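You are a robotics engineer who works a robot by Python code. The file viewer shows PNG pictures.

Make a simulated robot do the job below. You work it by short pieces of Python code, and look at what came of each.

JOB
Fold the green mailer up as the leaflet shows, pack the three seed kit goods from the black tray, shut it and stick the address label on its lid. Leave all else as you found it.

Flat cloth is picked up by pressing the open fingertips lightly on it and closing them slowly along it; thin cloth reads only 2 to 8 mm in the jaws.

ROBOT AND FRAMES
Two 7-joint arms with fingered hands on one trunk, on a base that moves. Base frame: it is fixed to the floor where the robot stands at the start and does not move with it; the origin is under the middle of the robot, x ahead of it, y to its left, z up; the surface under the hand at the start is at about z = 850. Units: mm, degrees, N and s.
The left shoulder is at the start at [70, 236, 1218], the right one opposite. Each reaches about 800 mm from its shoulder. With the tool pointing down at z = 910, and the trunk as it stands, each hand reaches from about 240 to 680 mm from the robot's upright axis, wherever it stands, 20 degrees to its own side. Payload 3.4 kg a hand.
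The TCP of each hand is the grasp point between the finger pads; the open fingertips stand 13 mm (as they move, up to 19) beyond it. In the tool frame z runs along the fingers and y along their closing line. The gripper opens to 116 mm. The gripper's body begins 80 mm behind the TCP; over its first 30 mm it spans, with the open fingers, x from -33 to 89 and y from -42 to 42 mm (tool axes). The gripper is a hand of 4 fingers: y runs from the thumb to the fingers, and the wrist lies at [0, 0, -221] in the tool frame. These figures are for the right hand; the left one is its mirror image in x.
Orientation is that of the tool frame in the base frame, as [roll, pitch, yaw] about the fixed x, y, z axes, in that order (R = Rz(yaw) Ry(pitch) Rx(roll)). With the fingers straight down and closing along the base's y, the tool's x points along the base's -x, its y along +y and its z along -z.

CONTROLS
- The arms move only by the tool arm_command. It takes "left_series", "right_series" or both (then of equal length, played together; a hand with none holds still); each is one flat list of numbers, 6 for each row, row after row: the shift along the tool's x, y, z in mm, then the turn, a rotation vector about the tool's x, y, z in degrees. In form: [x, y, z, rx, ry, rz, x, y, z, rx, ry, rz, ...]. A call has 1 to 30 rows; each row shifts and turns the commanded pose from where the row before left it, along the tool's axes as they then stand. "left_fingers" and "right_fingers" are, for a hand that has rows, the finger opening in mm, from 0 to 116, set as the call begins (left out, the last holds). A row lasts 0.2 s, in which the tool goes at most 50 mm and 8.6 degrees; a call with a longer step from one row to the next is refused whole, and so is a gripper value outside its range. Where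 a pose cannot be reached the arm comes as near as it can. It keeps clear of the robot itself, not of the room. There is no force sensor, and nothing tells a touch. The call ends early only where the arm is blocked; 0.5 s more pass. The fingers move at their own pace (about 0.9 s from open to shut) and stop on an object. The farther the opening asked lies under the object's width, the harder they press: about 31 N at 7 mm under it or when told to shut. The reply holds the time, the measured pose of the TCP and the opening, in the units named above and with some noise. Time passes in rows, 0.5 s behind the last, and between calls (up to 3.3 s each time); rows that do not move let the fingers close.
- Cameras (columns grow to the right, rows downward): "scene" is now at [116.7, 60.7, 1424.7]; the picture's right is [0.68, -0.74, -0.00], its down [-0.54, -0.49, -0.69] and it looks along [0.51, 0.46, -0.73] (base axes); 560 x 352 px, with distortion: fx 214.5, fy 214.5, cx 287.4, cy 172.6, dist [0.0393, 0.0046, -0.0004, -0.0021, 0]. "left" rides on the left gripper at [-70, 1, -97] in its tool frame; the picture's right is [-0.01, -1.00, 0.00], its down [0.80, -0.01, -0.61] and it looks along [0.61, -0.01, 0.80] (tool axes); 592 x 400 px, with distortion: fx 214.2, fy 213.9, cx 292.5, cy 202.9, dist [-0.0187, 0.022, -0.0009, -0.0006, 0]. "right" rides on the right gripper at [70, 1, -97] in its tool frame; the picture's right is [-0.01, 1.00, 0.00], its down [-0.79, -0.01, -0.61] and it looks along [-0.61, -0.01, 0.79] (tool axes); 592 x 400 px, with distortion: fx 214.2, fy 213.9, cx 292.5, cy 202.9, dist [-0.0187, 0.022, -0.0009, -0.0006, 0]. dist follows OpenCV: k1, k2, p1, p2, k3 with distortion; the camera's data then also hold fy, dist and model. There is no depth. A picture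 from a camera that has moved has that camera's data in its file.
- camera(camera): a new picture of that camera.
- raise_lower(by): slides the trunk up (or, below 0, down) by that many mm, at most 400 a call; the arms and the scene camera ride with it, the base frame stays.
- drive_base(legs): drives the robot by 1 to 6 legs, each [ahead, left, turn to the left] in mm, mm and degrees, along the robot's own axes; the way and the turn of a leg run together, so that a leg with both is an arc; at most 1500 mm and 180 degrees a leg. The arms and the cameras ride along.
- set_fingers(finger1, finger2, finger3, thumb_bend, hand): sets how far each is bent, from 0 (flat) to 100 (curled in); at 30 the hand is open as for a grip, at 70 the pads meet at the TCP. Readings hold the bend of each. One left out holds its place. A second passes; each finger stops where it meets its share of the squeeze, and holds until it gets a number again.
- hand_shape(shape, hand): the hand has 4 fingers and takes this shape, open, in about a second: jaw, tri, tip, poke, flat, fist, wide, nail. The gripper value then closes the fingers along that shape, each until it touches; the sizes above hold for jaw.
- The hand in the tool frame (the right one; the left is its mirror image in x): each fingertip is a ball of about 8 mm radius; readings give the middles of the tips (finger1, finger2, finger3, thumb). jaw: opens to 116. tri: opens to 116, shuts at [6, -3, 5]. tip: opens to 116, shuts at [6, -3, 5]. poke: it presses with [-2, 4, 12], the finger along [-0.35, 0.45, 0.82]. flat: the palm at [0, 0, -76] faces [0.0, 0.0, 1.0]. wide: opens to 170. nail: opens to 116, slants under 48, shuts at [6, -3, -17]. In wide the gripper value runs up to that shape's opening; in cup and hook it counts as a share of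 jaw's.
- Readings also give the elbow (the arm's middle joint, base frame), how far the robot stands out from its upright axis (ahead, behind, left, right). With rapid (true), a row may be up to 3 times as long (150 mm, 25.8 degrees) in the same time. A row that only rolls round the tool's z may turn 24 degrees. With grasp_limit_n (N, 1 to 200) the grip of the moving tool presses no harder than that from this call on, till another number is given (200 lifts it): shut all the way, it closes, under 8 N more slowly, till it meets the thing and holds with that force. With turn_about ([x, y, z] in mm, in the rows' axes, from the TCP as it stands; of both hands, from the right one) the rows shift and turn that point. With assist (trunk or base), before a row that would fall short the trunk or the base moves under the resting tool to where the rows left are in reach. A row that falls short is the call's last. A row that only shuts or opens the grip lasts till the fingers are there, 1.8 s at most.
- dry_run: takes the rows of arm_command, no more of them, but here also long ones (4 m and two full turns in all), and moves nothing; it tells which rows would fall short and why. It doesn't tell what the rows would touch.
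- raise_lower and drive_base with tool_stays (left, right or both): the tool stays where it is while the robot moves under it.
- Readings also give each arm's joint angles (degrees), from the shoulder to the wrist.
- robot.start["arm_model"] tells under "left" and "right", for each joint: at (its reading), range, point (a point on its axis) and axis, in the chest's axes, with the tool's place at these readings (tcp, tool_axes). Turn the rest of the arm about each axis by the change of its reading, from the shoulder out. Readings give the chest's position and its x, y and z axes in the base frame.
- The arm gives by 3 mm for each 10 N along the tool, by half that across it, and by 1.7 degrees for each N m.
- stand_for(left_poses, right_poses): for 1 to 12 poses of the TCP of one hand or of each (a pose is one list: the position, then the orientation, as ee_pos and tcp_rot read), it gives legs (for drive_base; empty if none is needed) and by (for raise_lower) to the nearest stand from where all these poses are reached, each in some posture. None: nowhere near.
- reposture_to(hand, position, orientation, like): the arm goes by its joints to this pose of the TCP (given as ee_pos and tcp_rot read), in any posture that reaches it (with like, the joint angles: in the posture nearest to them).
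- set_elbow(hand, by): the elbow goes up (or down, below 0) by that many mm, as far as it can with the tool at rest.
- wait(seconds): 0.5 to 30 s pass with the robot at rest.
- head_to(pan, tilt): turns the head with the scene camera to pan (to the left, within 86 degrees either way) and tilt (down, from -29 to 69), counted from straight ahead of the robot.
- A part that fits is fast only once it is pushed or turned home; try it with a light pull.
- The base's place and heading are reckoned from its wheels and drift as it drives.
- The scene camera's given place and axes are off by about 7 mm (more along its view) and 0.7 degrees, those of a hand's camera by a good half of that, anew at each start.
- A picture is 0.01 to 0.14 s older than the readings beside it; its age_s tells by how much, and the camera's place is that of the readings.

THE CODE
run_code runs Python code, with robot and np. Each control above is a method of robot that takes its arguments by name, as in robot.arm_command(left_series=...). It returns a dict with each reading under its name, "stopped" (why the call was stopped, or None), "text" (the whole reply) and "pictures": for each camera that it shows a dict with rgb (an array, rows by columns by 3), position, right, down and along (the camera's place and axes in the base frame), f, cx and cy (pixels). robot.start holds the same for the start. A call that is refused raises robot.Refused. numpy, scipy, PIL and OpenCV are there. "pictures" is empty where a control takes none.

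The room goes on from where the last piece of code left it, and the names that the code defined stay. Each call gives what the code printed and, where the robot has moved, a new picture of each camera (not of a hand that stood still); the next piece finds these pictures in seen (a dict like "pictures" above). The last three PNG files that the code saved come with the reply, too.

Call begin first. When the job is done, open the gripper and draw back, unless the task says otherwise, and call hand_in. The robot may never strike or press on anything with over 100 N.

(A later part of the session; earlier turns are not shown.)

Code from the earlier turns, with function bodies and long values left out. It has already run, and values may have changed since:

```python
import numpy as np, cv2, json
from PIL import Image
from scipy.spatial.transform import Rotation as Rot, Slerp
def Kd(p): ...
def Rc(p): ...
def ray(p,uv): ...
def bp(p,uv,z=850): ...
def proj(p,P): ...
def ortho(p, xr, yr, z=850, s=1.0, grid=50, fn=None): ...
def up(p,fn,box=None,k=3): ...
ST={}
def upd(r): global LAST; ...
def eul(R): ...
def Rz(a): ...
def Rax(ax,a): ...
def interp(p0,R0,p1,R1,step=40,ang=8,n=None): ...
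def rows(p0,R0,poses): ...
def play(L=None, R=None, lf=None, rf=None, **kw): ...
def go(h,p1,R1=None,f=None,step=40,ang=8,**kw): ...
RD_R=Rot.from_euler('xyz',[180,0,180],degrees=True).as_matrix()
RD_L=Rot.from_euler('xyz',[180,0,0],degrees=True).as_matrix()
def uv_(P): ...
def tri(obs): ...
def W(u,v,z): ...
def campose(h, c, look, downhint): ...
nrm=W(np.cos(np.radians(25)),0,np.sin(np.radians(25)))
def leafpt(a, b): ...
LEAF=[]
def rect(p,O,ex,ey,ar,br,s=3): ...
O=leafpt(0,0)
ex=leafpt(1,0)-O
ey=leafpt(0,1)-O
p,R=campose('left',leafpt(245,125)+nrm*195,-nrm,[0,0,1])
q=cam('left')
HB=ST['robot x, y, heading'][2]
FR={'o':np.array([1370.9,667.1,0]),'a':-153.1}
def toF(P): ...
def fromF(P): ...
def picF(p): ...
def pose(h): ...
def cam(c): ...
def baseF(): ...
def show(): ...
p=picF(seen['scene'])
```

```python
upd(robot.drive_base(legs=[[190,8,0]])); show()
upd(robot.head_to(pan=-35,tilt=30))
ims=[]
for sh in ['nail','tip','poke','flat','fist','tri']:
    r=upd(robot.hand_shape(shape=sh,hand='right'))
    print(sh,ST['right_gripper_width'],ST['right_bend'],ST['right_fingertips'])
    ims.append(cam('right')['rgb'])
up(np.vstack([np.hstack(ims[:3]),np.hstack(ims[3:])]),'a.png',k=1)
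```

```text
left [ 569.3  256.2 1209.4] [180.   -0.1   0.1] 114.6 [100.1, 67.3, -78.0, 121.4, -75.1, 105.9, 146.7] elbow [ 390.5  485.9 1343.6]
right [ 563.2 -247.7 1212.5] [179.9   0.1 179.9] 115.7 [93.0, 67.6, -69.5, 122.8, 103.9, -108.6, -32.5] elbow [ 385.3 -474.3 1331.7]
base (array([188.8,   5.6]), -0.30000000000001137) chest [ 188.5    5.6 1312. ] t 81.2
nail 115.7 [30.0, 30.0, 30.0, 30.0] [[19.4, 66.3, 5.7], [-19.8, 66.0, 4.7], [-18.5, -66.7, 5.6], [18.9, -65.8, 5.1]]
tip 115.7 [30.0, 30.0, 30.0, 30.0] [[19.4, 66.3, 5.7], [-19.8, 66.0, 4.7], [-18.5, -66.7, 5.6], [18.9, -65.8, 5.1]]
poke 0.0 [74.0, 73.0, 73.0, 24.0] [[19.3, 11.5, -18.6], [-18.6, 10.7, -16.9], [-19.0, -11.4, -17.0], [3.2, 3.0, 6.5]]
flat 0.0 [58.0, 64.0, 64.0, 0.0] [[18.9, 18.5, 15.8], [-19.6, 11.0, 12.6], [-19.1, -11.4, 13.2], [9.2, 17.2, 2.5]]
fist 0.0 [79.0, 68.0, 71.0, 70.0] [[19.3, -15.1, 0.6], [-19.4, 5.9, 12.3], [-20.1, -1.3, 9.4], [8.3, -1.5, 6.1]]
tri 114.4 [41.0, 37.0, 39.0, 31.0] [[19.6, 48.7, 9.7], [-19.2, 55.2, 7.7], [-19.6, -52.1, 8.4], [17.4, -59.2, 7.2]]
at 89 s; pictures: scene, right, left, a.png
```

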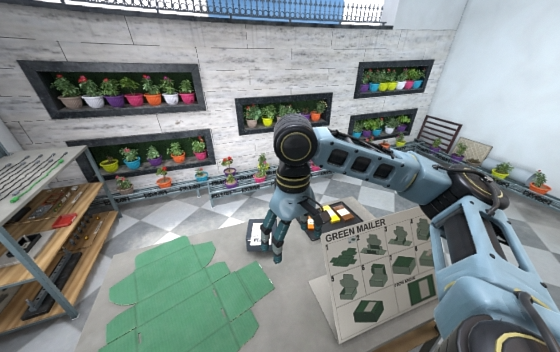

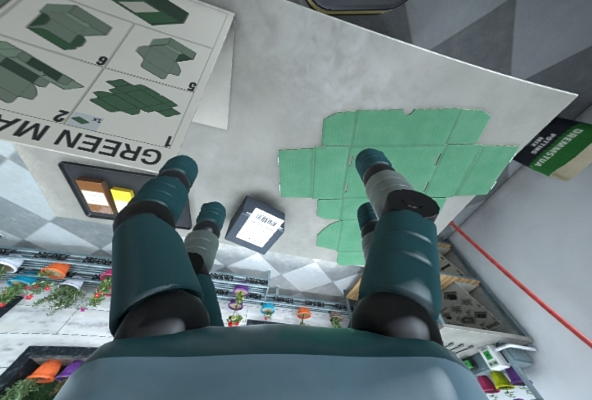

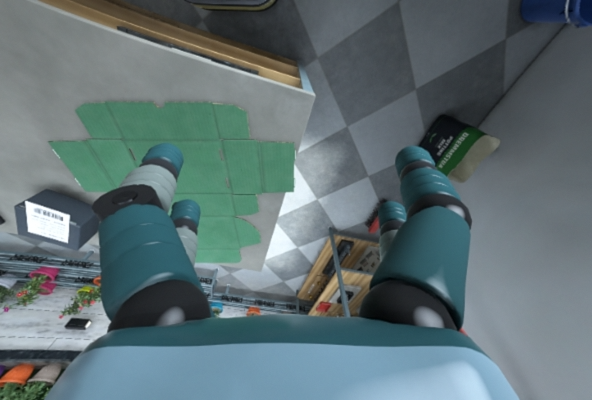

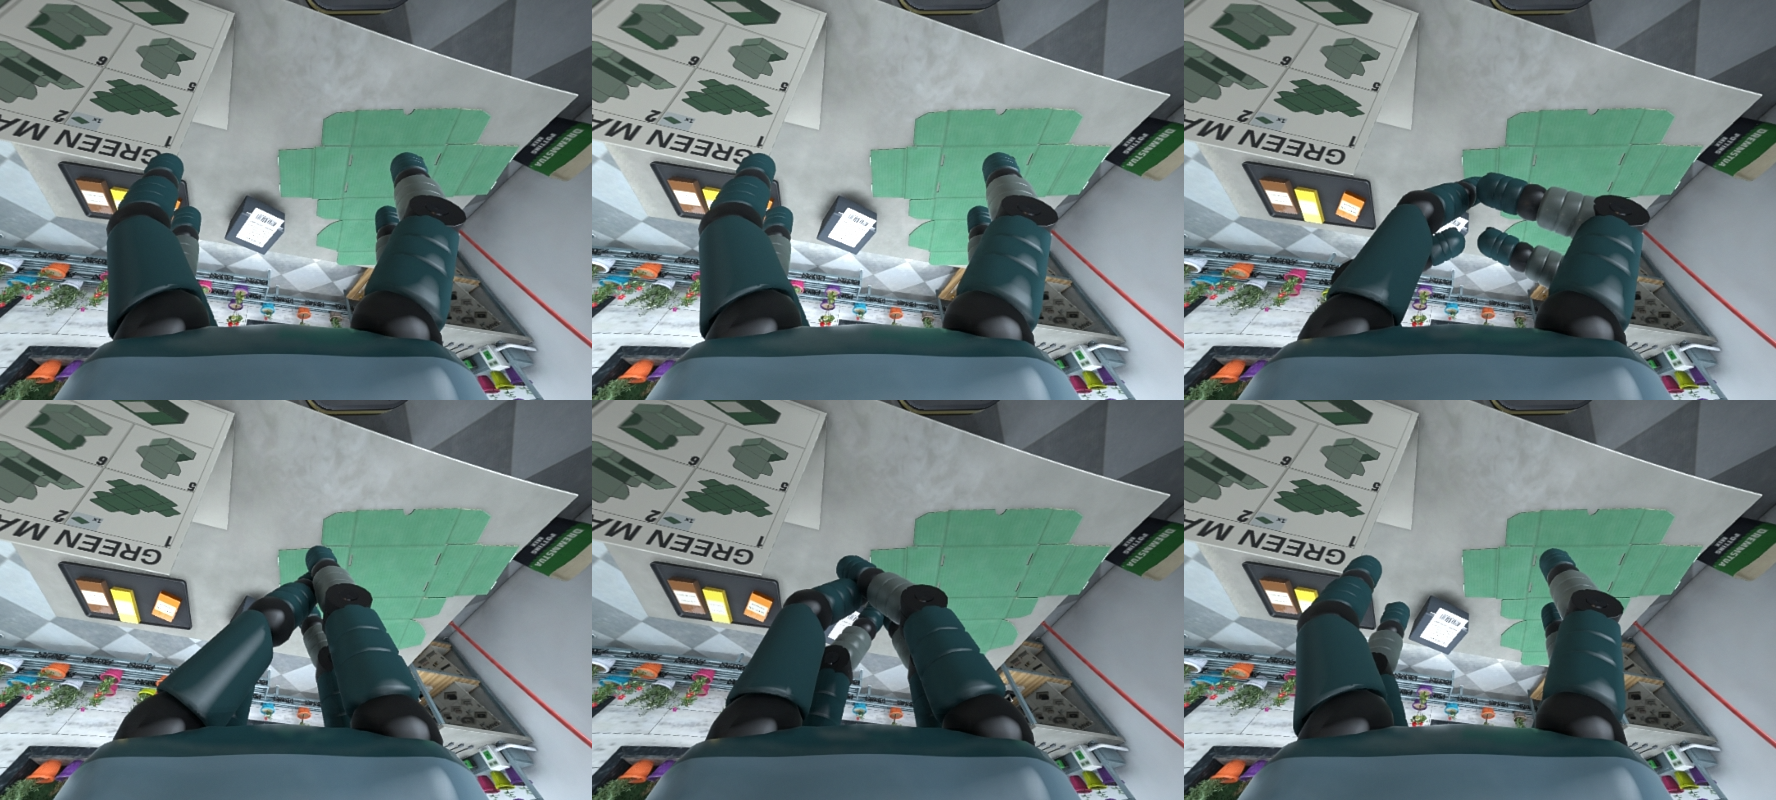

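```python
Z6=[0]*6
ims=[]
upd(robot.hand_shape(shape='nail',hand='right'))
for w in [80,60,48,36,24,12,0]:
    upd(robot.arm_command(right_series=Z6*2,right_fingers=w))
    print('nail',w,ST['right_gripper_width'],ST['right_bend'],ST['right_fingertips'])
    if w in(48,24,0): ims.append(cam('right')['rgb'])
upd(robot.hand_shape(shape='jaw',hand='right'))
for w in [90,60,30,15,0]:
    upd(robot.arm_command(right_series=Z6*2,right_fingers=w))
    print('jaw',w,ST['right_gripper_width'],ST['right_bend'],ST['right_fingertips'])
    if w in(60,30,0): ims.append(cam('right')['rgb'])
up(np.vstack([np.hstack(ims[:3]),np.hstack(ims[3:])]),'a.png',k=1)
upd(robot.arm_command(right_series=Z6*2,right_fingers=116))
for b in [0,15,30,45,60,70,80,90,100]:
    upd(robot.set_fingers(finger1=b,finger2=b,finger3=30,thumb_bend=30,hand='right'))
    print('bend',b,ST['right_bend'],ST['right_fingertips'])
up(cam('right'),'b.png',k=2)
```

```text
nail 80 78.6 [43.0, 43.0, 43.0, 43.0] [[19.7, 47.8, 5.4], [-19.3, 47.4, 5.0], [-19.3, -46.6, 4.9], [19.8, -47.9, 4.0]]
nail 60 59.9 [50.0, 51.0, 51.0, 48.0] [[18.6, 37.0, -7.1], [-19.4, 36.6, -5.6], [-19.5, -36.8, -6.3], [19.2, -38.2, -6.0]]
nail 48 47.9 [58.0, 59.0, 59.0, 48.0] [[19.0, 28.1, -13.9], [-18.9, 28.3, -14.8], [-18.9, -27.9, -13.4], [19.1, -27.6, -14.4]]
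nail 36 34.2 [62.0, 62.0, 62.0, 48.0] [[19.5, 24.9, -16.1], [-18.7, 25.3, -17.2], [-19.5, -25.4, -17.3], [18.9, -25.2, -16.6]]
nail 24 23.3 [67.0, 67.0, 67.0, 48.0] [[19.5, 20.0, -18.1], [-18.8, 18.7, -18.9], [-19.2, -20.4, -18.2], [19.1, -19.8, -18.0]]
nail 12 11.8 [72.0, 72.0, 72.0, 48.0] [[18.5, 12.3, -17.9], [-19.2, 13.0, -18.7], [-19.6, -12.5, -18.0], [19.6, -14.0, -17.6]]
nail 0 0.0 [77.0, 77.0, 77.0, 55.0] [[18.9, 5.3, -18.6], [-18.7, 5.3, -19.0], [-19.6, -5.1, -19.2], [18.7, -5.6, -19.3]]
jaw 90 88.0 [39.0, 40.0, 39.0, 39.0] [[19.0, 53.3, 3.9], [-18.7, 51.9, 3.3], [-18.6, -53.1, 4.0], [18.7, -53.1, 4.8]]
jaw 60 59.4 [49.0, 50.0, 50.0, 49.0] [[18.9, 37.7, 4.4], [-19.0, 38.2, 3.5], [-18.9, -38.2, 5.2], [19.3, -37.9, 4.1]]
jaw 30 29.9 [60.0, 60.0, 60.0, 60.0] [[18.1, 21.7, 4.4], [-19.6, 22.5, 4.4], [-19.0, -21.9, 3.2], [19.2, -23.4, 4.2]]
jaw 15 15.6 [66.0, 66.0, 66.0, 65.0] [[18.8, 13.4, 3.7], [-19.2, 14.3, 4.2], [-19.2, -13.5, 4.5], [19.7, -15.3, 3.2]]
jaw 0 0.0 [71.0, 71.0, 72.0, 73.0] [[18.6, 5.2, 4.2], [-19.4, 5.4, 4.5], [-19.3, -4.1, 4.1], [18.9, -3.4, 3.1]]
bend 0 [1.0, 0.0, 30.0, 30.0] [[19.2, 90.6, -11.2], [-18.8, 92.3, -10.7], [-18.5, -65.9, 4.8], [19.1, -66.1, 4.9]]
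bend 15 [15.0, 15.0, 30.0, 30.0] [[18.9, 79.5, -1.6], [-18.8, 79.7, -1.8], [-18.5, -65.9, 4.8], [19.1, -66.1, 4.9]]
bend 30 [29.0, 30.0, 30.0, 30.0] [[18.8, 67.3, 4.3], [-19.0, 66.2, 3.6], [-18.5, -65.9, 4.8], [19.1, -66.1, 4.9]]
bend 45 [43.0, 44.0, 30.0, 30.0] [[19.0, 46.7, 4.2], [-18.9, 45.0, 5.2], [-18.5, -65.9, 4.8], [19.1, -66.1, 4.9]]
bend 60 [60.0, 60.0, 30.0, 30.0] [[18.8, 22.5, 4.8], [-18.6, 22.4, 5.1], [-18.5, -65.9, 4.8], [19.1, -66.1, 4.9]]
bend 70 [69.0, 70.0, 30.0, 30.0] [[19.7, 9.1, 4.9], [-19.1, 7.9, 4.6], [-18.5, -65.9, 4.8], [19.1, -66.1, 4.9]]
bend 80 [80.0, 80.0, 30.0, 30.0] [[19.5, -7.0, -7.1], [-19.9, -7.1, -6.6], [-18.5, -65.9, 4.8], [19.1, -66.1, 4.9]]
bend 90 [89.0, 89.0, 30.0, 30.0] [[19.2, -17.1, -22.8], [-18.9, -17.2, -21.3], [-18.5, -65.9, 4.8], [19.1, -66.1, 4.9]]
bend 100 [100.0, 100.0, 30.0, 30.0] [[19.1, -21.4, -41.6], [-19.3, -21.9, -41.2], [-18.5, -65.9, 4.8], [19.1, -66.1, 4.9]]
at 118 s; pictures: scene, right, a.png, b.png
```

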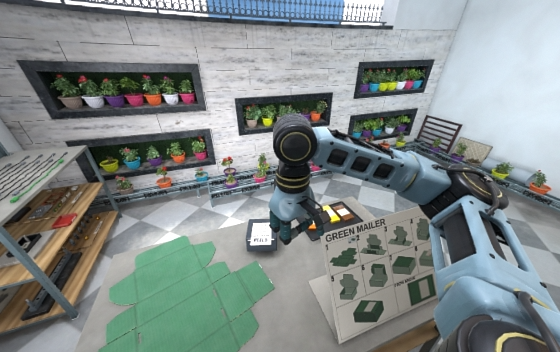

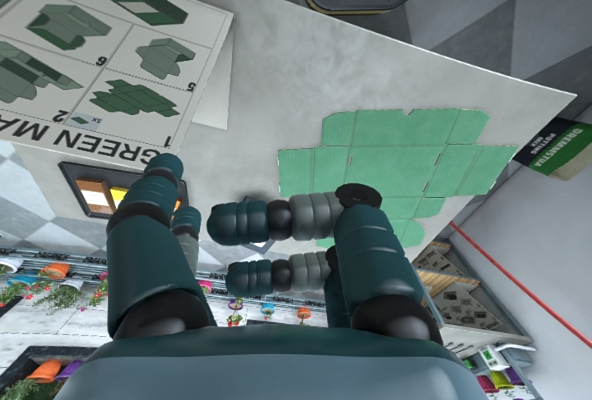

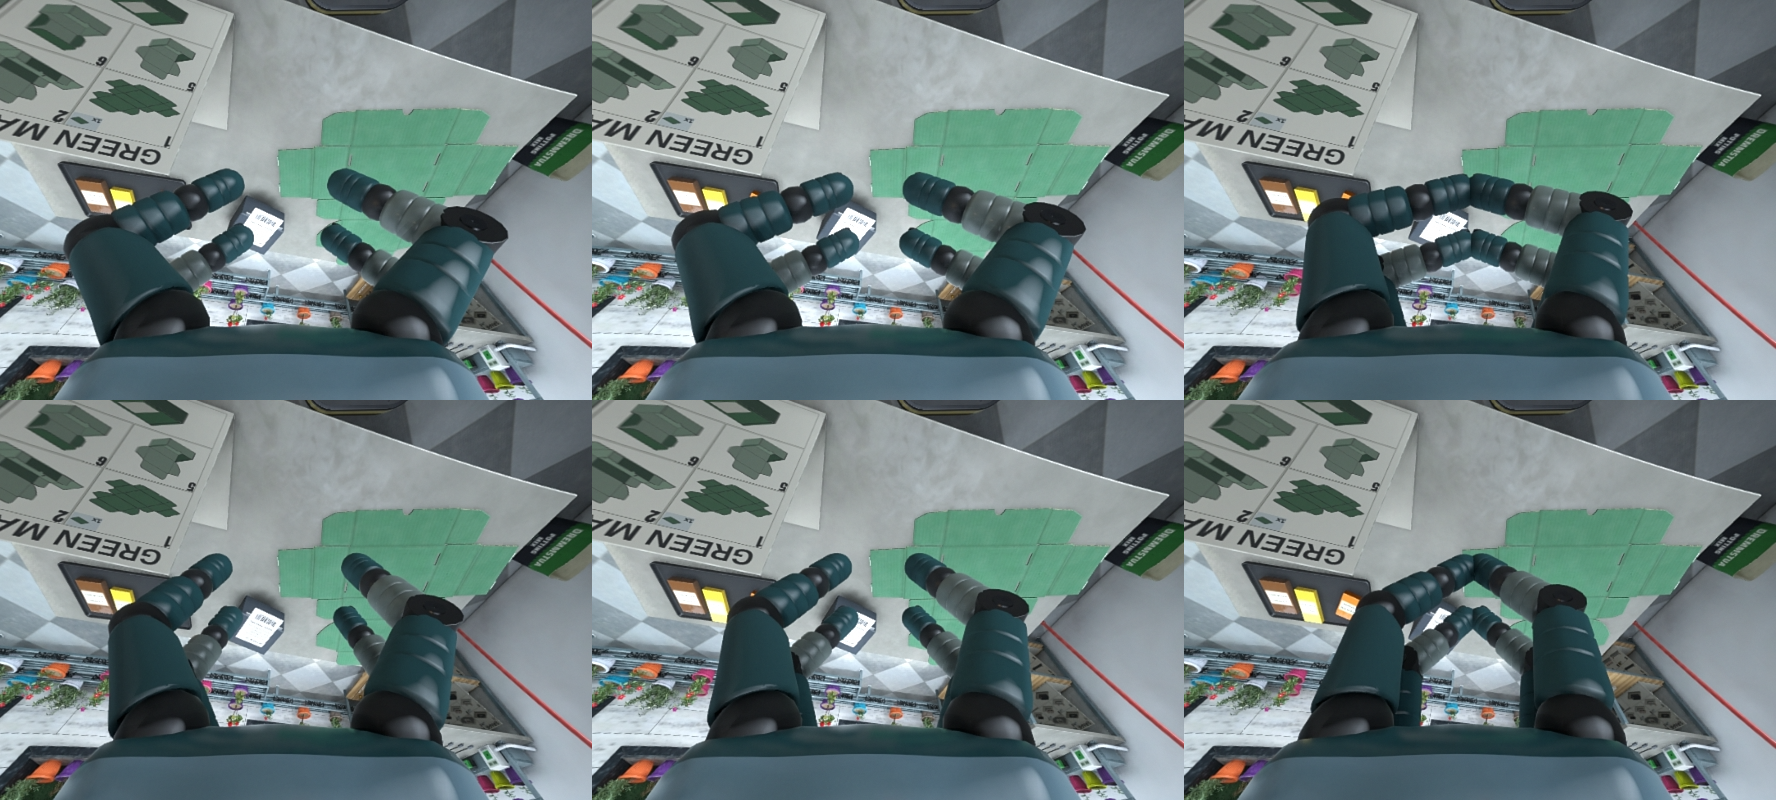

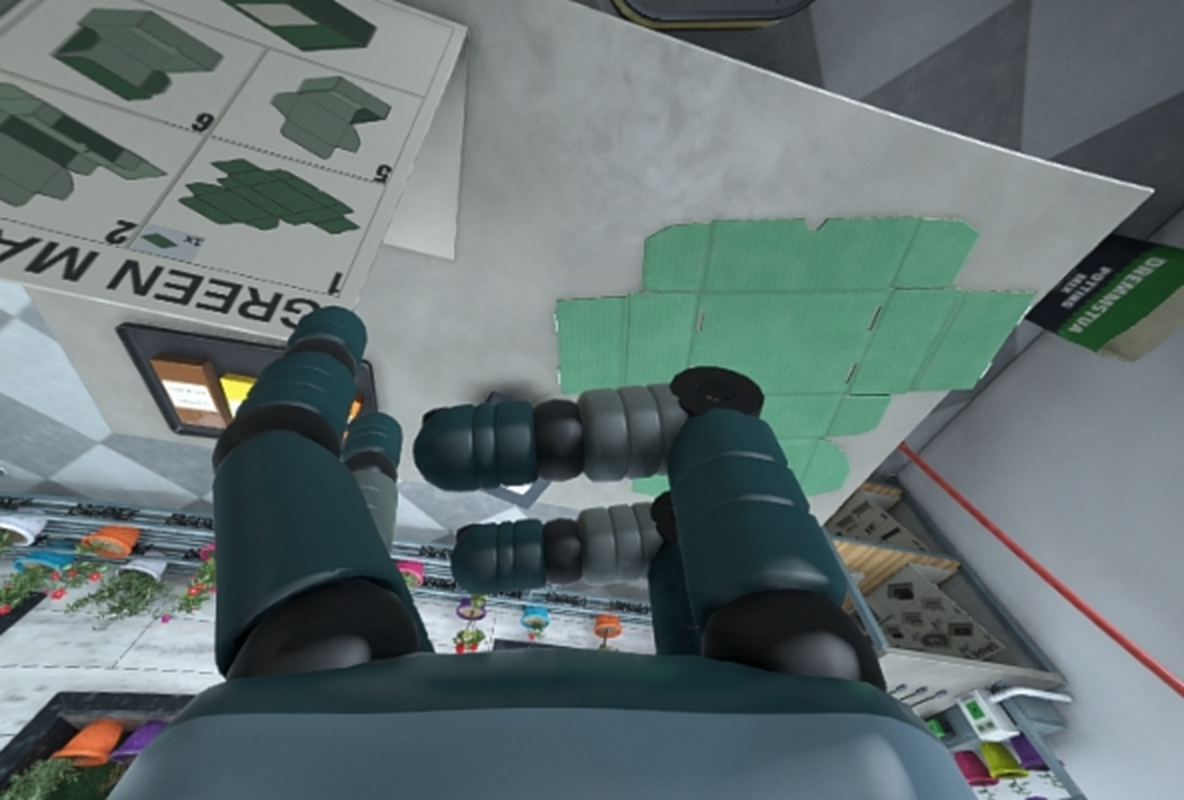

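```python
upd(robot.hand_shape(shape='nail',hand='right'))
upd(robot.hand_shape(shape='wide',hand='left'))
go('right',[620,-80,1200],Rz(90)@RD_R,f=46)
p,R=campose('left',[620,100,1215],[0,-1,0],[0,0,1])
print(p,eul(R))
p0,R0=pose('left')
print(robot.dry_run(left_series=rows(p0,R0,interp(p0,R0,p,R)))['text'])
go('left',p,R)
def sideview(s=5):
    q=cam('left'); pr,Rr=pose('right')
    im=rect(q,pr+Rr@[-19,0,0],Rr[:,1],Rr[:,2],(-100,100),(-110,30),s).copy()
    for y in range(-100,101,10):
        for z in range(-110,31,10):
            cv2.drawMarker(im,(int((y+100)*s),int((z+110)*s)),(255,0,0) if (y%50 or z%50) else (255,255,0),cv2.MARKER_CROSS,5,1)
    for t in ST['right_fingertips'][1:3]:
        cv2.circle(im,(int((t[1]+100)*s),int((t[2]+110)*s)),8*s,(0,255,0),1)
    return im
Image.fromarray(sideview()).save('a.png')
upd(robot.hand_shape(shape='jaw',hand='right')); upd(robot.arm_command(right_series=Z6*2,right_fingers=60))
Image.fromarray(sideview()).save('b.png')
upd(robot.arm_command(right_series=Z6*2,right_fingers=0))
Image.fromarray(sideview()).save('c.png')
```

```text
right at [ 619.7  -79.3 1199.4] err [-0.3  0.7 -0.6] rot err [-0.1 -0.1 -0.2] w 45.3
[ 621.   -19.6 1211.8] [-180.   -52.6  -90. ]
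every row is in reach
left fingertips at the last pose, as now bent (base frame): [[901.0, 428.0, 1205.0], [889.0, 449.0, 1235.0], [723.0, 365.0, 1235.0], [733.0, 343.0, 1205.0]]
left at [ 622.2  -20.9 1212. ] err [ 1.2 -1.3  0.2] rot err [0.  0.  0.2] w 168.6
at 132 s; pictures: scene, right, left, a.png, b.png, c.png
```

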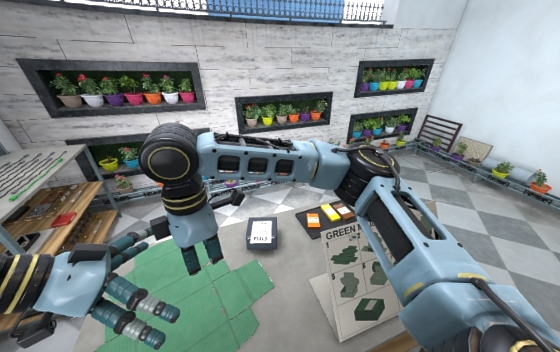

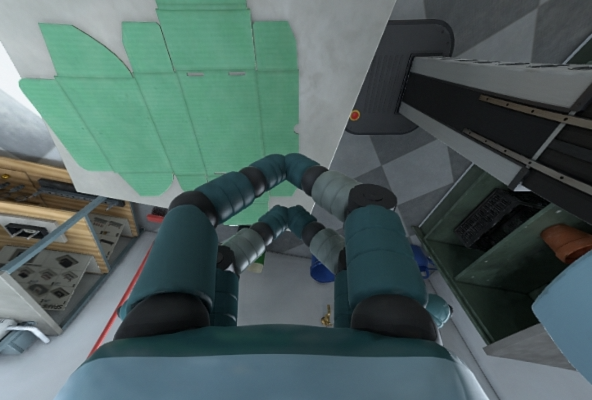

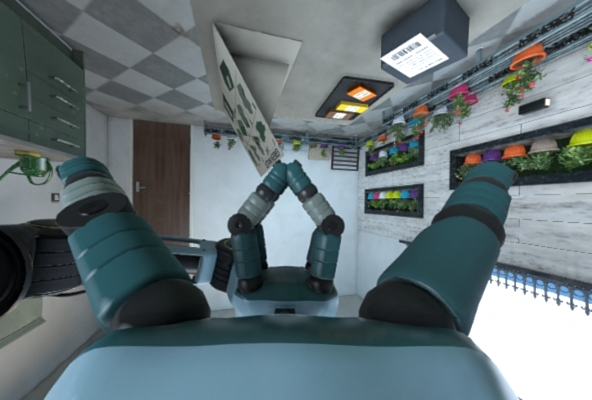

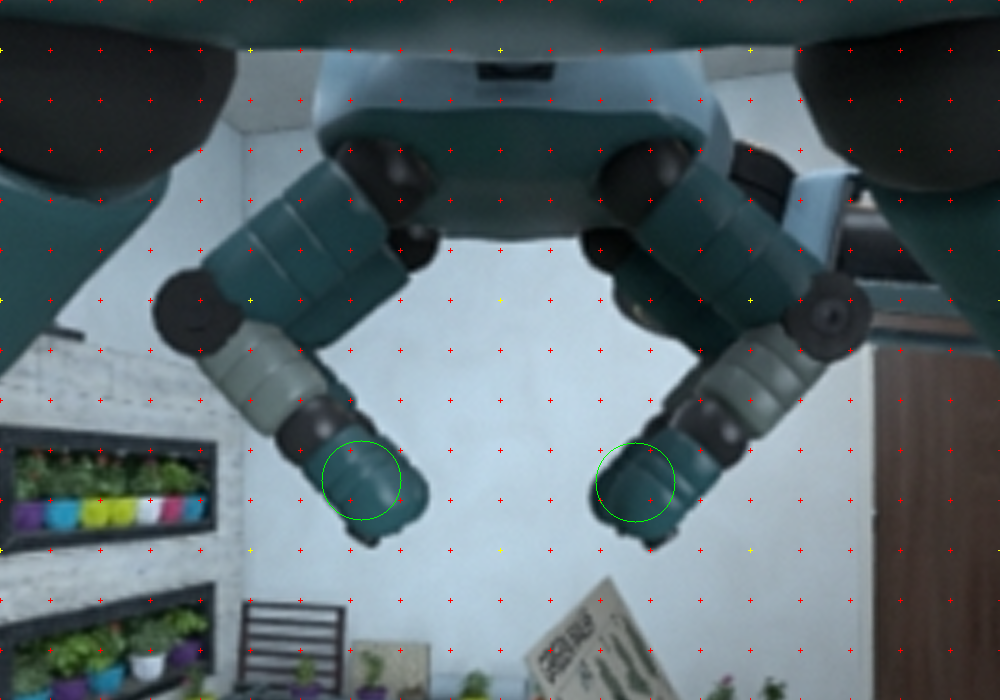

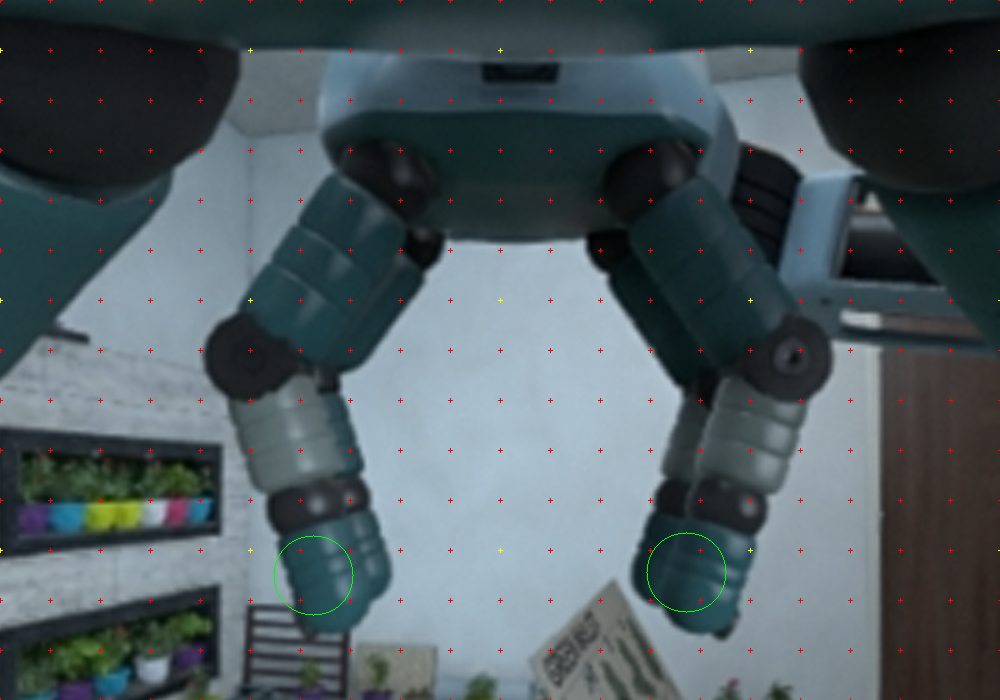

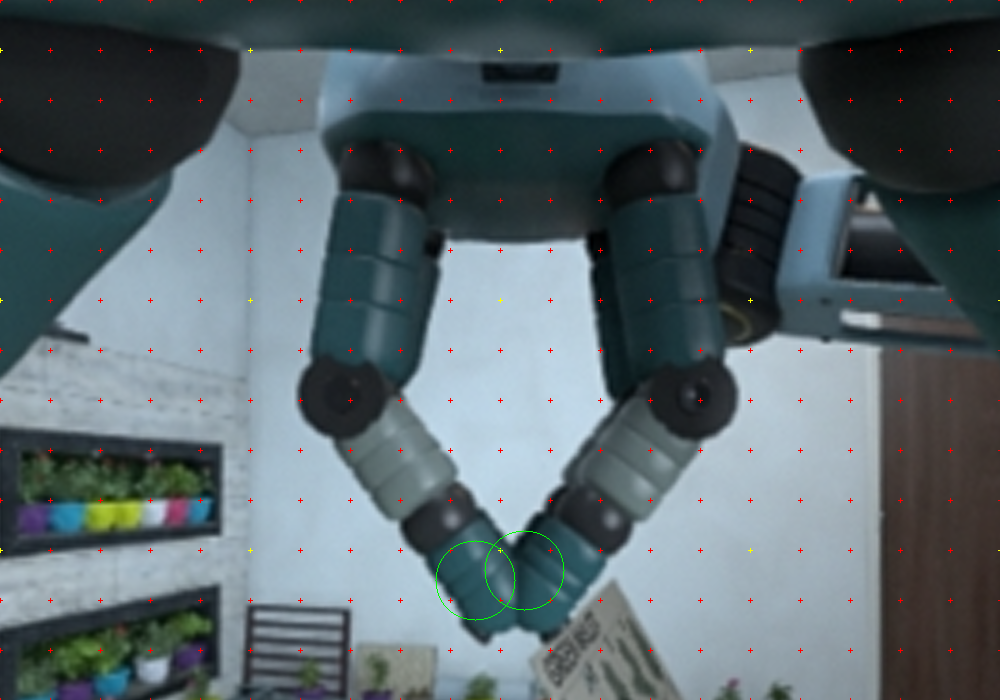

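```python
go('left',[560,200,1210],RD_L)
go('right',[560,-150,1210],RD_R)
upd(robot.hand_shape(shape='wide',hand='right'))
AM=robot.start['arm_model']
def fk(h,q):
    m=AM[h]; R=np.eye(3); t=np.zeros(3); pts=[]; axs=[]
    for i in range(7):
        p=R@np.array(m['point'][i])+t; a=R@np.array(m['axis'][i]); a/=np.linalg.norm(a)
        pts.append(p); axs.append(a)
        Ri=Rot.from_rotvec(a*np.radians(q[i]-m['at'][i])).as_matrix()
        R=Ri@R; t=Ri@(t-p)+p
    return R@np.array(m['tcp'])+t, R@np.array(m['tool_axes']).T, np.array(pts), np.array(axs)
def chestF():
    return toF(ST['chest position']), Rz(FR['a']).T@np.array(ST['chest axes']).T
def armF(h,q=None):
    c,C=chestF(); p,R,pts,ax=fk(h,ST[h+'_joint angles'] if q is None else q)
    return C@p+c,C@R,pts@C.T+c
for h in('left','right'):
    p,R,pts=armF(h); print(p-pose(h)[0],np.degrees(Rot.from_matrix(R@pose(h)[1].T).as_rotvec()),pts[3],toF(ST[h+'_elbow']))
p=picF(seen['right'])
up(p,'a.png',box=(330,0,500,200),k=5)
print(bp(p,[[415,22],[415,133]],200),bp(p,[[415,22],[415,133]],300))
```

```text
left at [ 560.   200.  1212.2] err [-0.  -0.   2.2] rot err [ 0.2  0.1 -0.3] w 168.6
right at [ 559.8 -150.9 1209.4] err [-0.2 -0.9 -0.6] rot err [0.1 0.3 0.2] w 0.3
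[-3.1 -2.4 -0.1] [ 0.1 -0.  -0. ] [ 423.1  457.6 1353.1] [ 422.5  460.1 1353.1]
[-1.3 -1.1  0.6] [ 0.2 -0.2  0. ] [ 443.  -427.2 1365. ] [ 446.  -425.3 1365. ]
[[ 142.  -194.8  200. ]
 [  -8.4  240.4  200. ]] [[ 185.4 -190.7  300. ]
 [  48.7  204.8  300. ]]
at 140 s; pictures: scene, right, left, a.png
```

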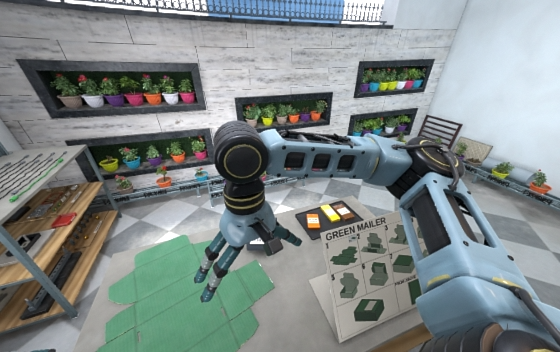

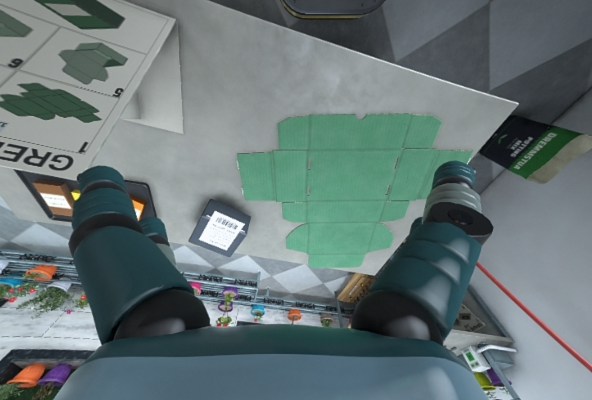

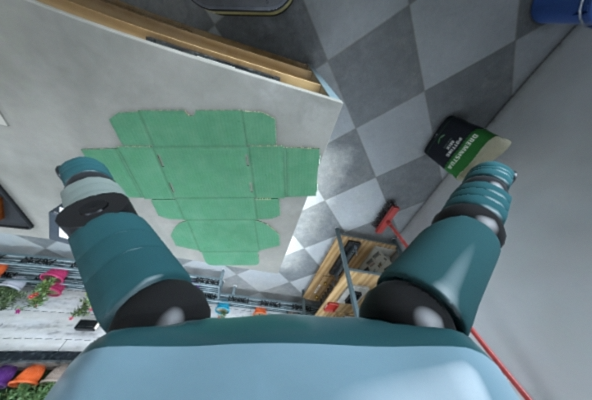

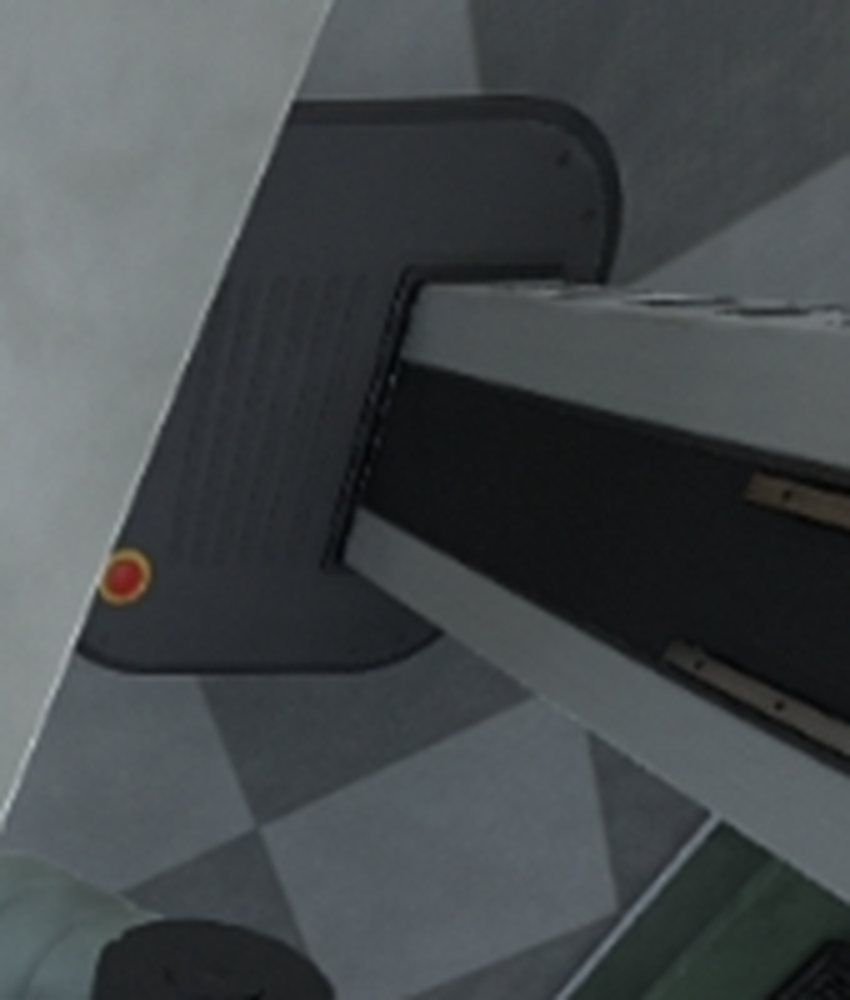

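```python
upd(robot.drive_base(legs=[[15,100,0]]))
upd(robot.head_to(pan=-12,tilt=52))
def segdist(P,a,b):
    d=b-a; t=np.clip(((P-a)@d)/(d@d),0,1); return np.linalg.norm(P-(a+t[:,None]*d),axis=1)
A_,B_=np.meshgrid(np.linspace(0,1,21),np.linspace(0,1,16))
bl,br,tl,tr=map(np.array,([460,-320,850.],[358,-710,850.],[583,-353,1122.],[482,-740,1122.]))
STAND=(bl+A_.ravel()[:,None]*(br-bl)+B_.ravel()[:,None]*(tl-bl))
def clear_stand(h,q=None):
    p,R,pts=armF(h,q)
    return min(segdist(STAND,pts[1],pts[3]).min()-60,segdist(STAND,pts[3],pts[5]).min()-55,segdist(STAND,pts[5],p-R[:,2]*70).min()-50)
CAL={'left':[],'right':[],'scene':[]}
def snap(h):
    r=robot.camera(camera=h); q=picF(r['pictures'][h]); 
    if 'left_ee_pos' in r: upd(r)
    if h!='scene': q['tool']=pose(h)
    return q
CAL['scene'].append(snap('scene'))
go('left',[560,380,1210],RD_L)
views=[([640,0,1130],[750,0,850],[1,0,0]),([720,-120,1080],[740,-100,850],[1,0.1,0]),([700,100,1100],[740,30,850],[1,0.6,0]),([800,-60,1150],[860,0,850],[0.3,1,0])]
ims=[]
for c,t,d in views:
    p,R=campose('right',c,np.array(t)-np.array(c),d)
    p0,R0=pose('right')
    print(p,eul(R),robot.dry_run(right_series=rows(p0,R0,interp(p0,R0,p,R)))['text'].split('\n')[0])
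```

```text
left at [ 559.7  380.  1208.5] err [-0.3 -0.  -1.5] rot err [-0.1  0.  -0.2] w 168.6
[ 680.7   -1.  1017.5] [180.  -15.9 180. ] every row is in reach
[ 727.2 -111.   960.9] [ 174.8  -31.8 -171.5] right hand would fall short: row 8 (row 8: the arm is stretched; short by 11.0 mm and 1.0 degrees; the last pose is in reach with the trunk moved by -50.0 mm; with assist the robot looks for a place from which the rows are in reach)
[715.9  65.7 986.5] [-157.8  -35.6 -162.4] right hand would fall short: row 7, 8 (row 7: the arm is stretched; short by 9.0 mm and 1.0 degrees; no clear posture reaches the last pose from here; it does with the base 71.0 mm ahead and 71.0 to the left; it does with the tool turned by [-24.0, 15.0, 9.0] degrees about the base axes; with assist the robot looks for a place from which the rows are in reach)
[ 823.2  -40.3 1034.3] [-171.7  -23.3 -110. ] every row is in reach
at 144 s; pictures: scene, right, left
```

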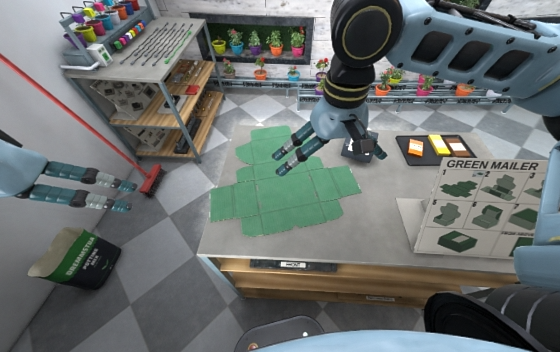

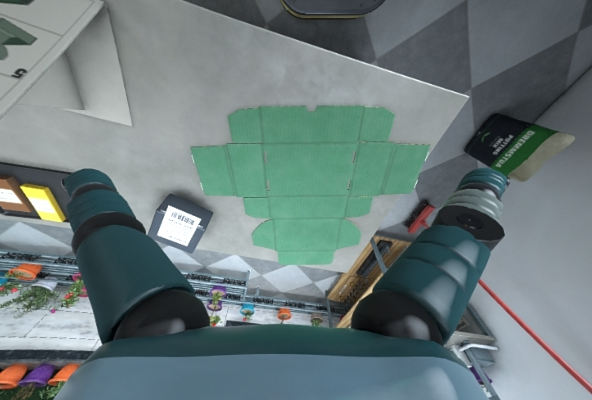

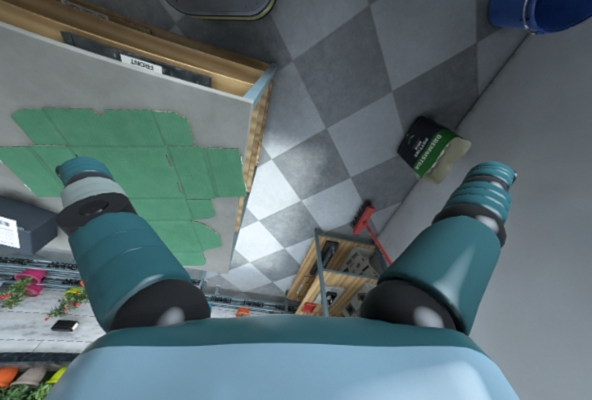

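```python
def dry(h,ps,p0R0=None):
    p0,R0=pose(h) if p0R0 is None else p0R0
    return robot.dry_run(**{h+'_series':rows(p0,R0,ps)})['text'].split('\n')[0]
def sgo(h,p1,R1=None,f=None,**kw):
    p0,R0=pose(h)
    if R1 is None:R1=R0
    t=dry(h,[(np.array(p1,float),R1)])
    if 'every row' not in t:
        print('NOT GOING',t); return None
    r=go(h,p1,R1,f,**kw)
    if h=='right': print('  stand clearance',round(clear_stand(h)))
    return r
for p,yaw in [([660,10,1050],0),([700,-70,960],0),([720,60,980],45),([760,-40,1040],90),([690,0,1100],-40)]:
    if sgo('right',p,Rz(yaw)@RD_R): CAL['right'].append(snap('right'))
sgo('right',[560,-150,1210],RD_R)
for p,yaw in [([660,30,1050],0),([700,110,960],0),([720,0,980],-45),([780,100,1040],-90),([690,60,1100],30)]:
    if sgo('left',p,Rz(yaw)@RD_L): CAL['left'].append(snap('left'))
sgo('left',[560,380,1210],RD_L)
CAL['scene'].append(snap('scene'))
ims=[q['rgb'] for q in CAL['right']+CAL['left']]
while len(ims)<12: ims.append(ims[0]*0)
up(np.vstack([np.hstack(ims[i:i+3]) for i in(0,3,6,9)]),'a.png',k=1)
```

```text
right at [ 660.1    8.9 1049.9] err [ 0.1 -1.1 -0.1] rot err [-0.  -0.   0.4] w 170.2
  stand clearance 154
right at [699.9 -69.8 960.4] err [-0.1  0.2  0.4] rot err [-0.  -0.1 -0.2] w 170.2
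  stand clearance 122
right at [721.5  60.2 979.7] err [ 1.5  0.2 -0.3] rot err [-0.2  0.5 -0. ] w 170.2
  stand clearance 173
right at [ 760.4  -40.  1040.7] err [ 0.4 -0.   0.7] rot err [ 0.4 -0.4 -0.2] w 170.2
  stand clearance 156
right at [ 688.8    0.3 1098.7] err [-1.2  0.3 -1.3] rot err [-0.5 -0.1  0.1] w 170.2
  stand clearance 181
right at [ 559.9 -150.6 1208.5] err [-0.1 -0.6 -1.5] rot err [ 0.3 -0.1 -0.2] w 170.2
  stand clearance 204
left at [ 660.1   31.6 1051.8] err [0.1 1.6 1.8] rot err [-0.1  0.  -0.2] w 168.7
left at [701.2 106.8 962. ] err [ 1.2 -3.2  2. ] rot err [-0.3 -0.3  0.3] w 168.7
left at [720.5  -0.8 978.8] err [ 0.5 -0.8 -1.2] rot err [0.1 0.2 0. ] w 168.7
left at [ 781.1  100.6 1039.8] err [ 1.1  0.6 -0.2] rot err [-0.1  0.2 -0.1] w 168.7
left at [ 690.    60.1 1101.2] err [-0.   0.1  1.2] rot err [ 0.1 -0.4 -0. ] w 168.7
left at [ 559.3  381.1 1209.8] err [-0.7  1.1 -0.2] rot err [ 0.2 -0.1  0.2] w 169.1
at 172 s; pictures: scene, right, a.png
```

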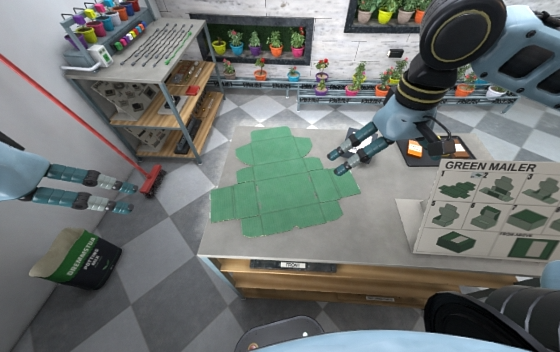

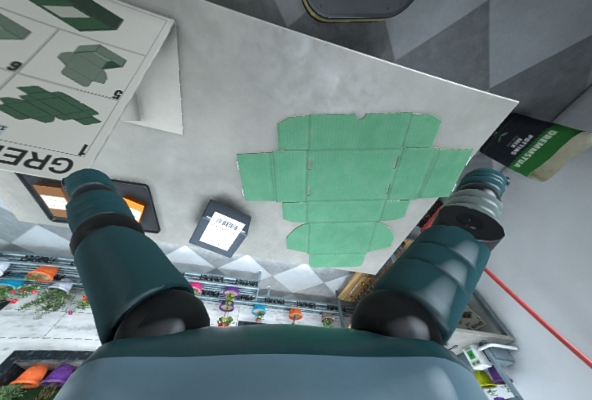

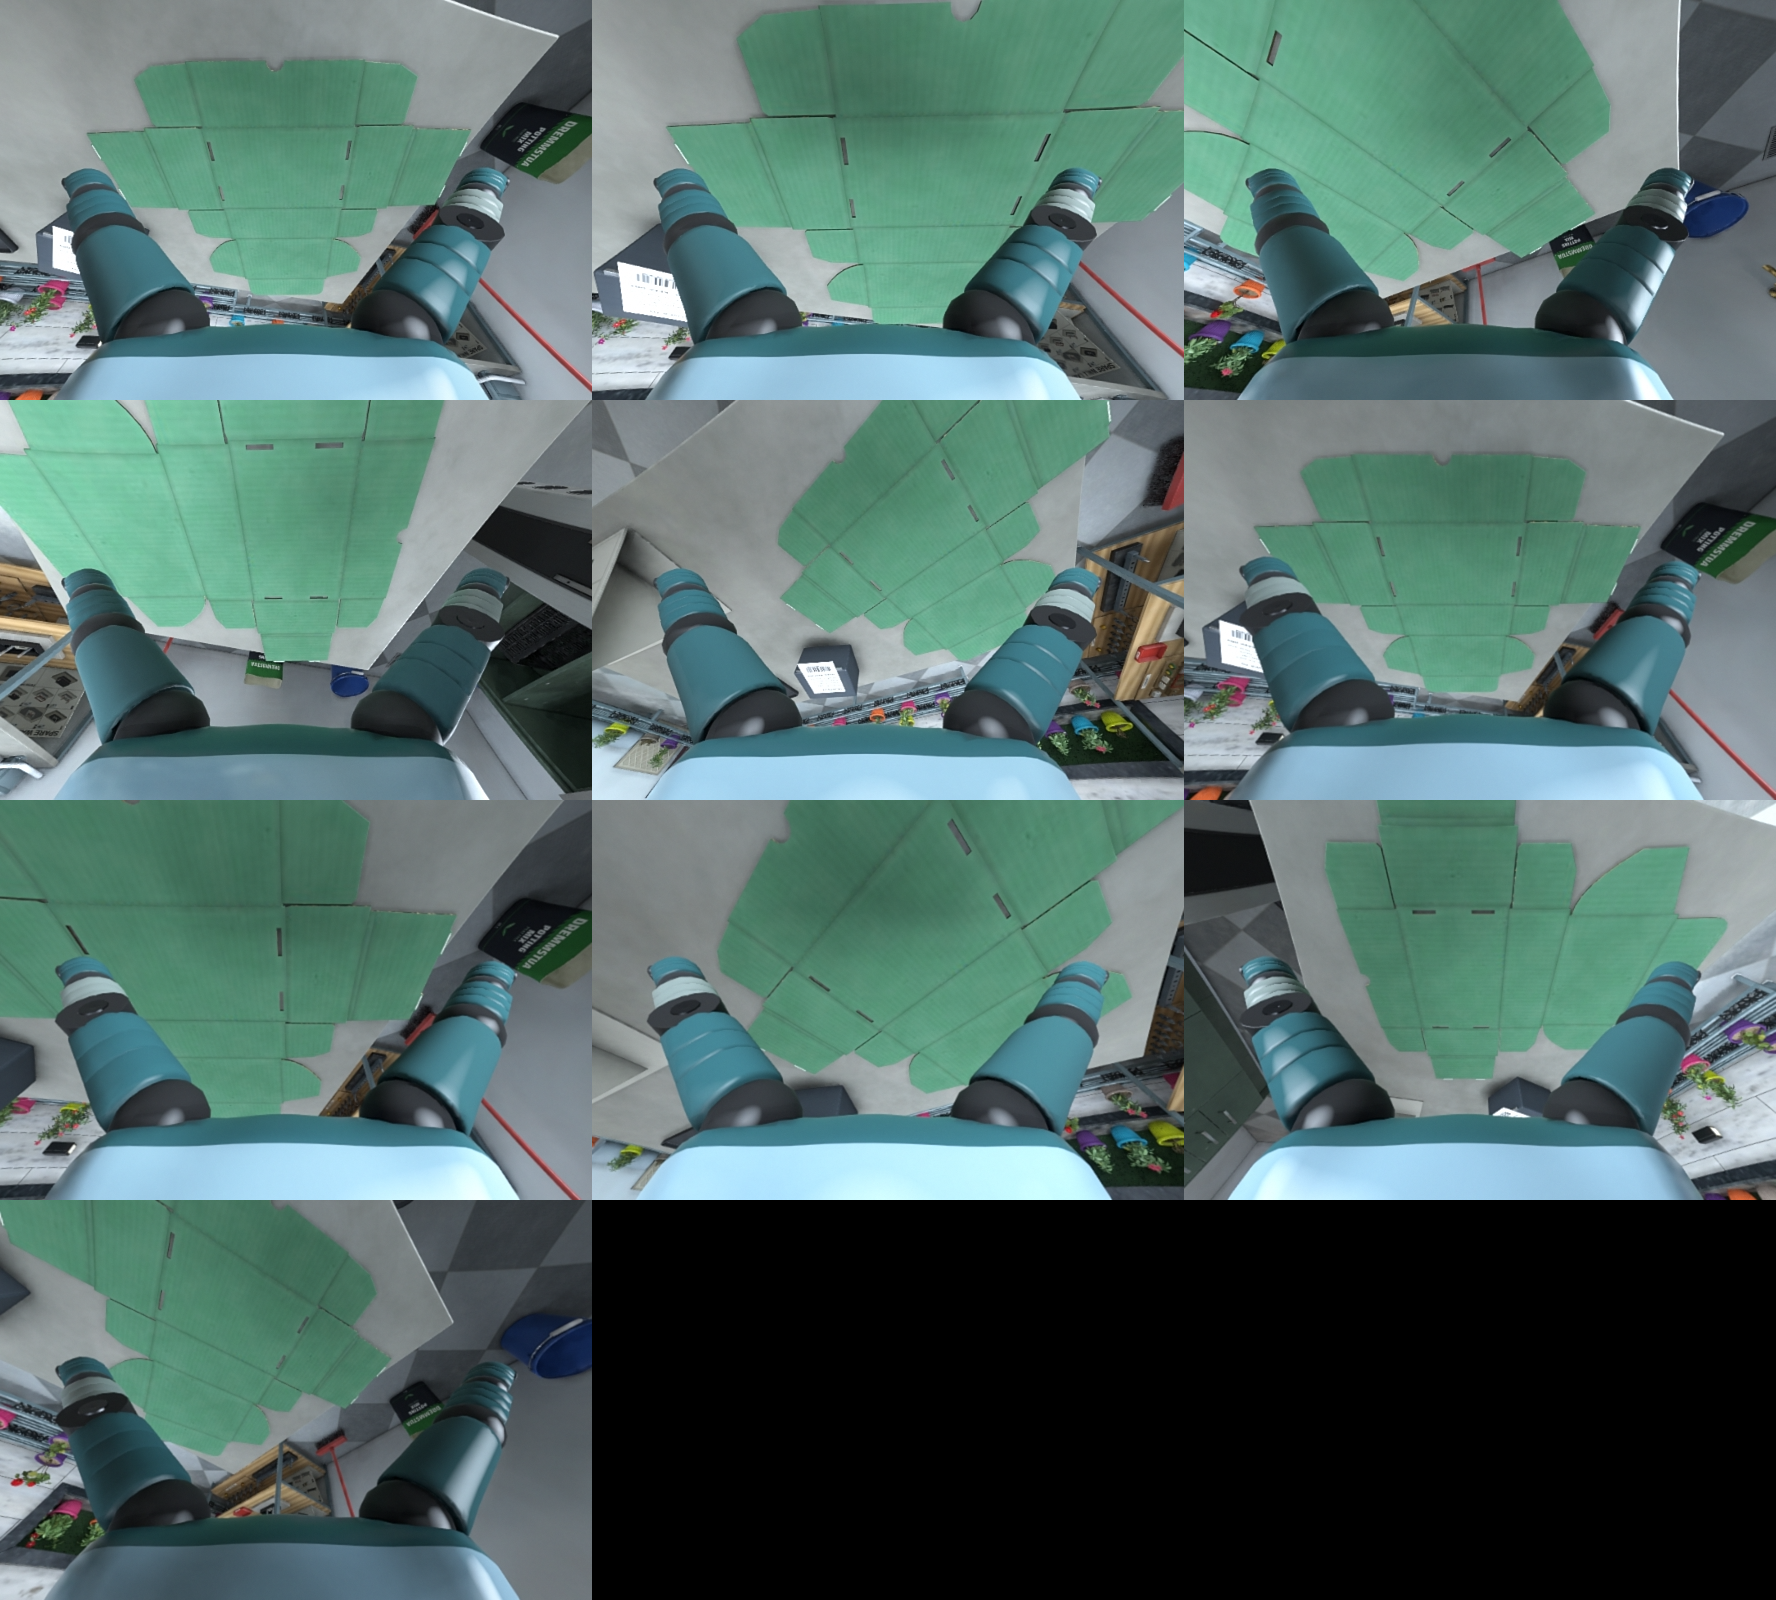

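```python
ortho(CAL['right'][0],(580,1130),(-280,300),z=852,s=2.5,fn='a.png');
print(robot.camera(camera='right').keys())
for q in CAL['right'][:2]:
    p,R=q['tool']; print(R.T@(q['position']-p), np.round(R.T@Rc(q),3).T.tolist())
```

```text
dict_keys(['stopped', 'text', 'taken', 'pictures'])
[ 70.    0.9 -97.2] [[-0.012, 1.0, -0.0], [-0.794, -0.01, -0.608], [-0.608, -0.007, 0.794]]
[ 70.    0.  -96.6] [[-0.009, 1.0, -0.002], [-0.795, -0.008, -0.606], [-0.606, -0.004, 0.795]]
at 172 s; pictures: a.png
```

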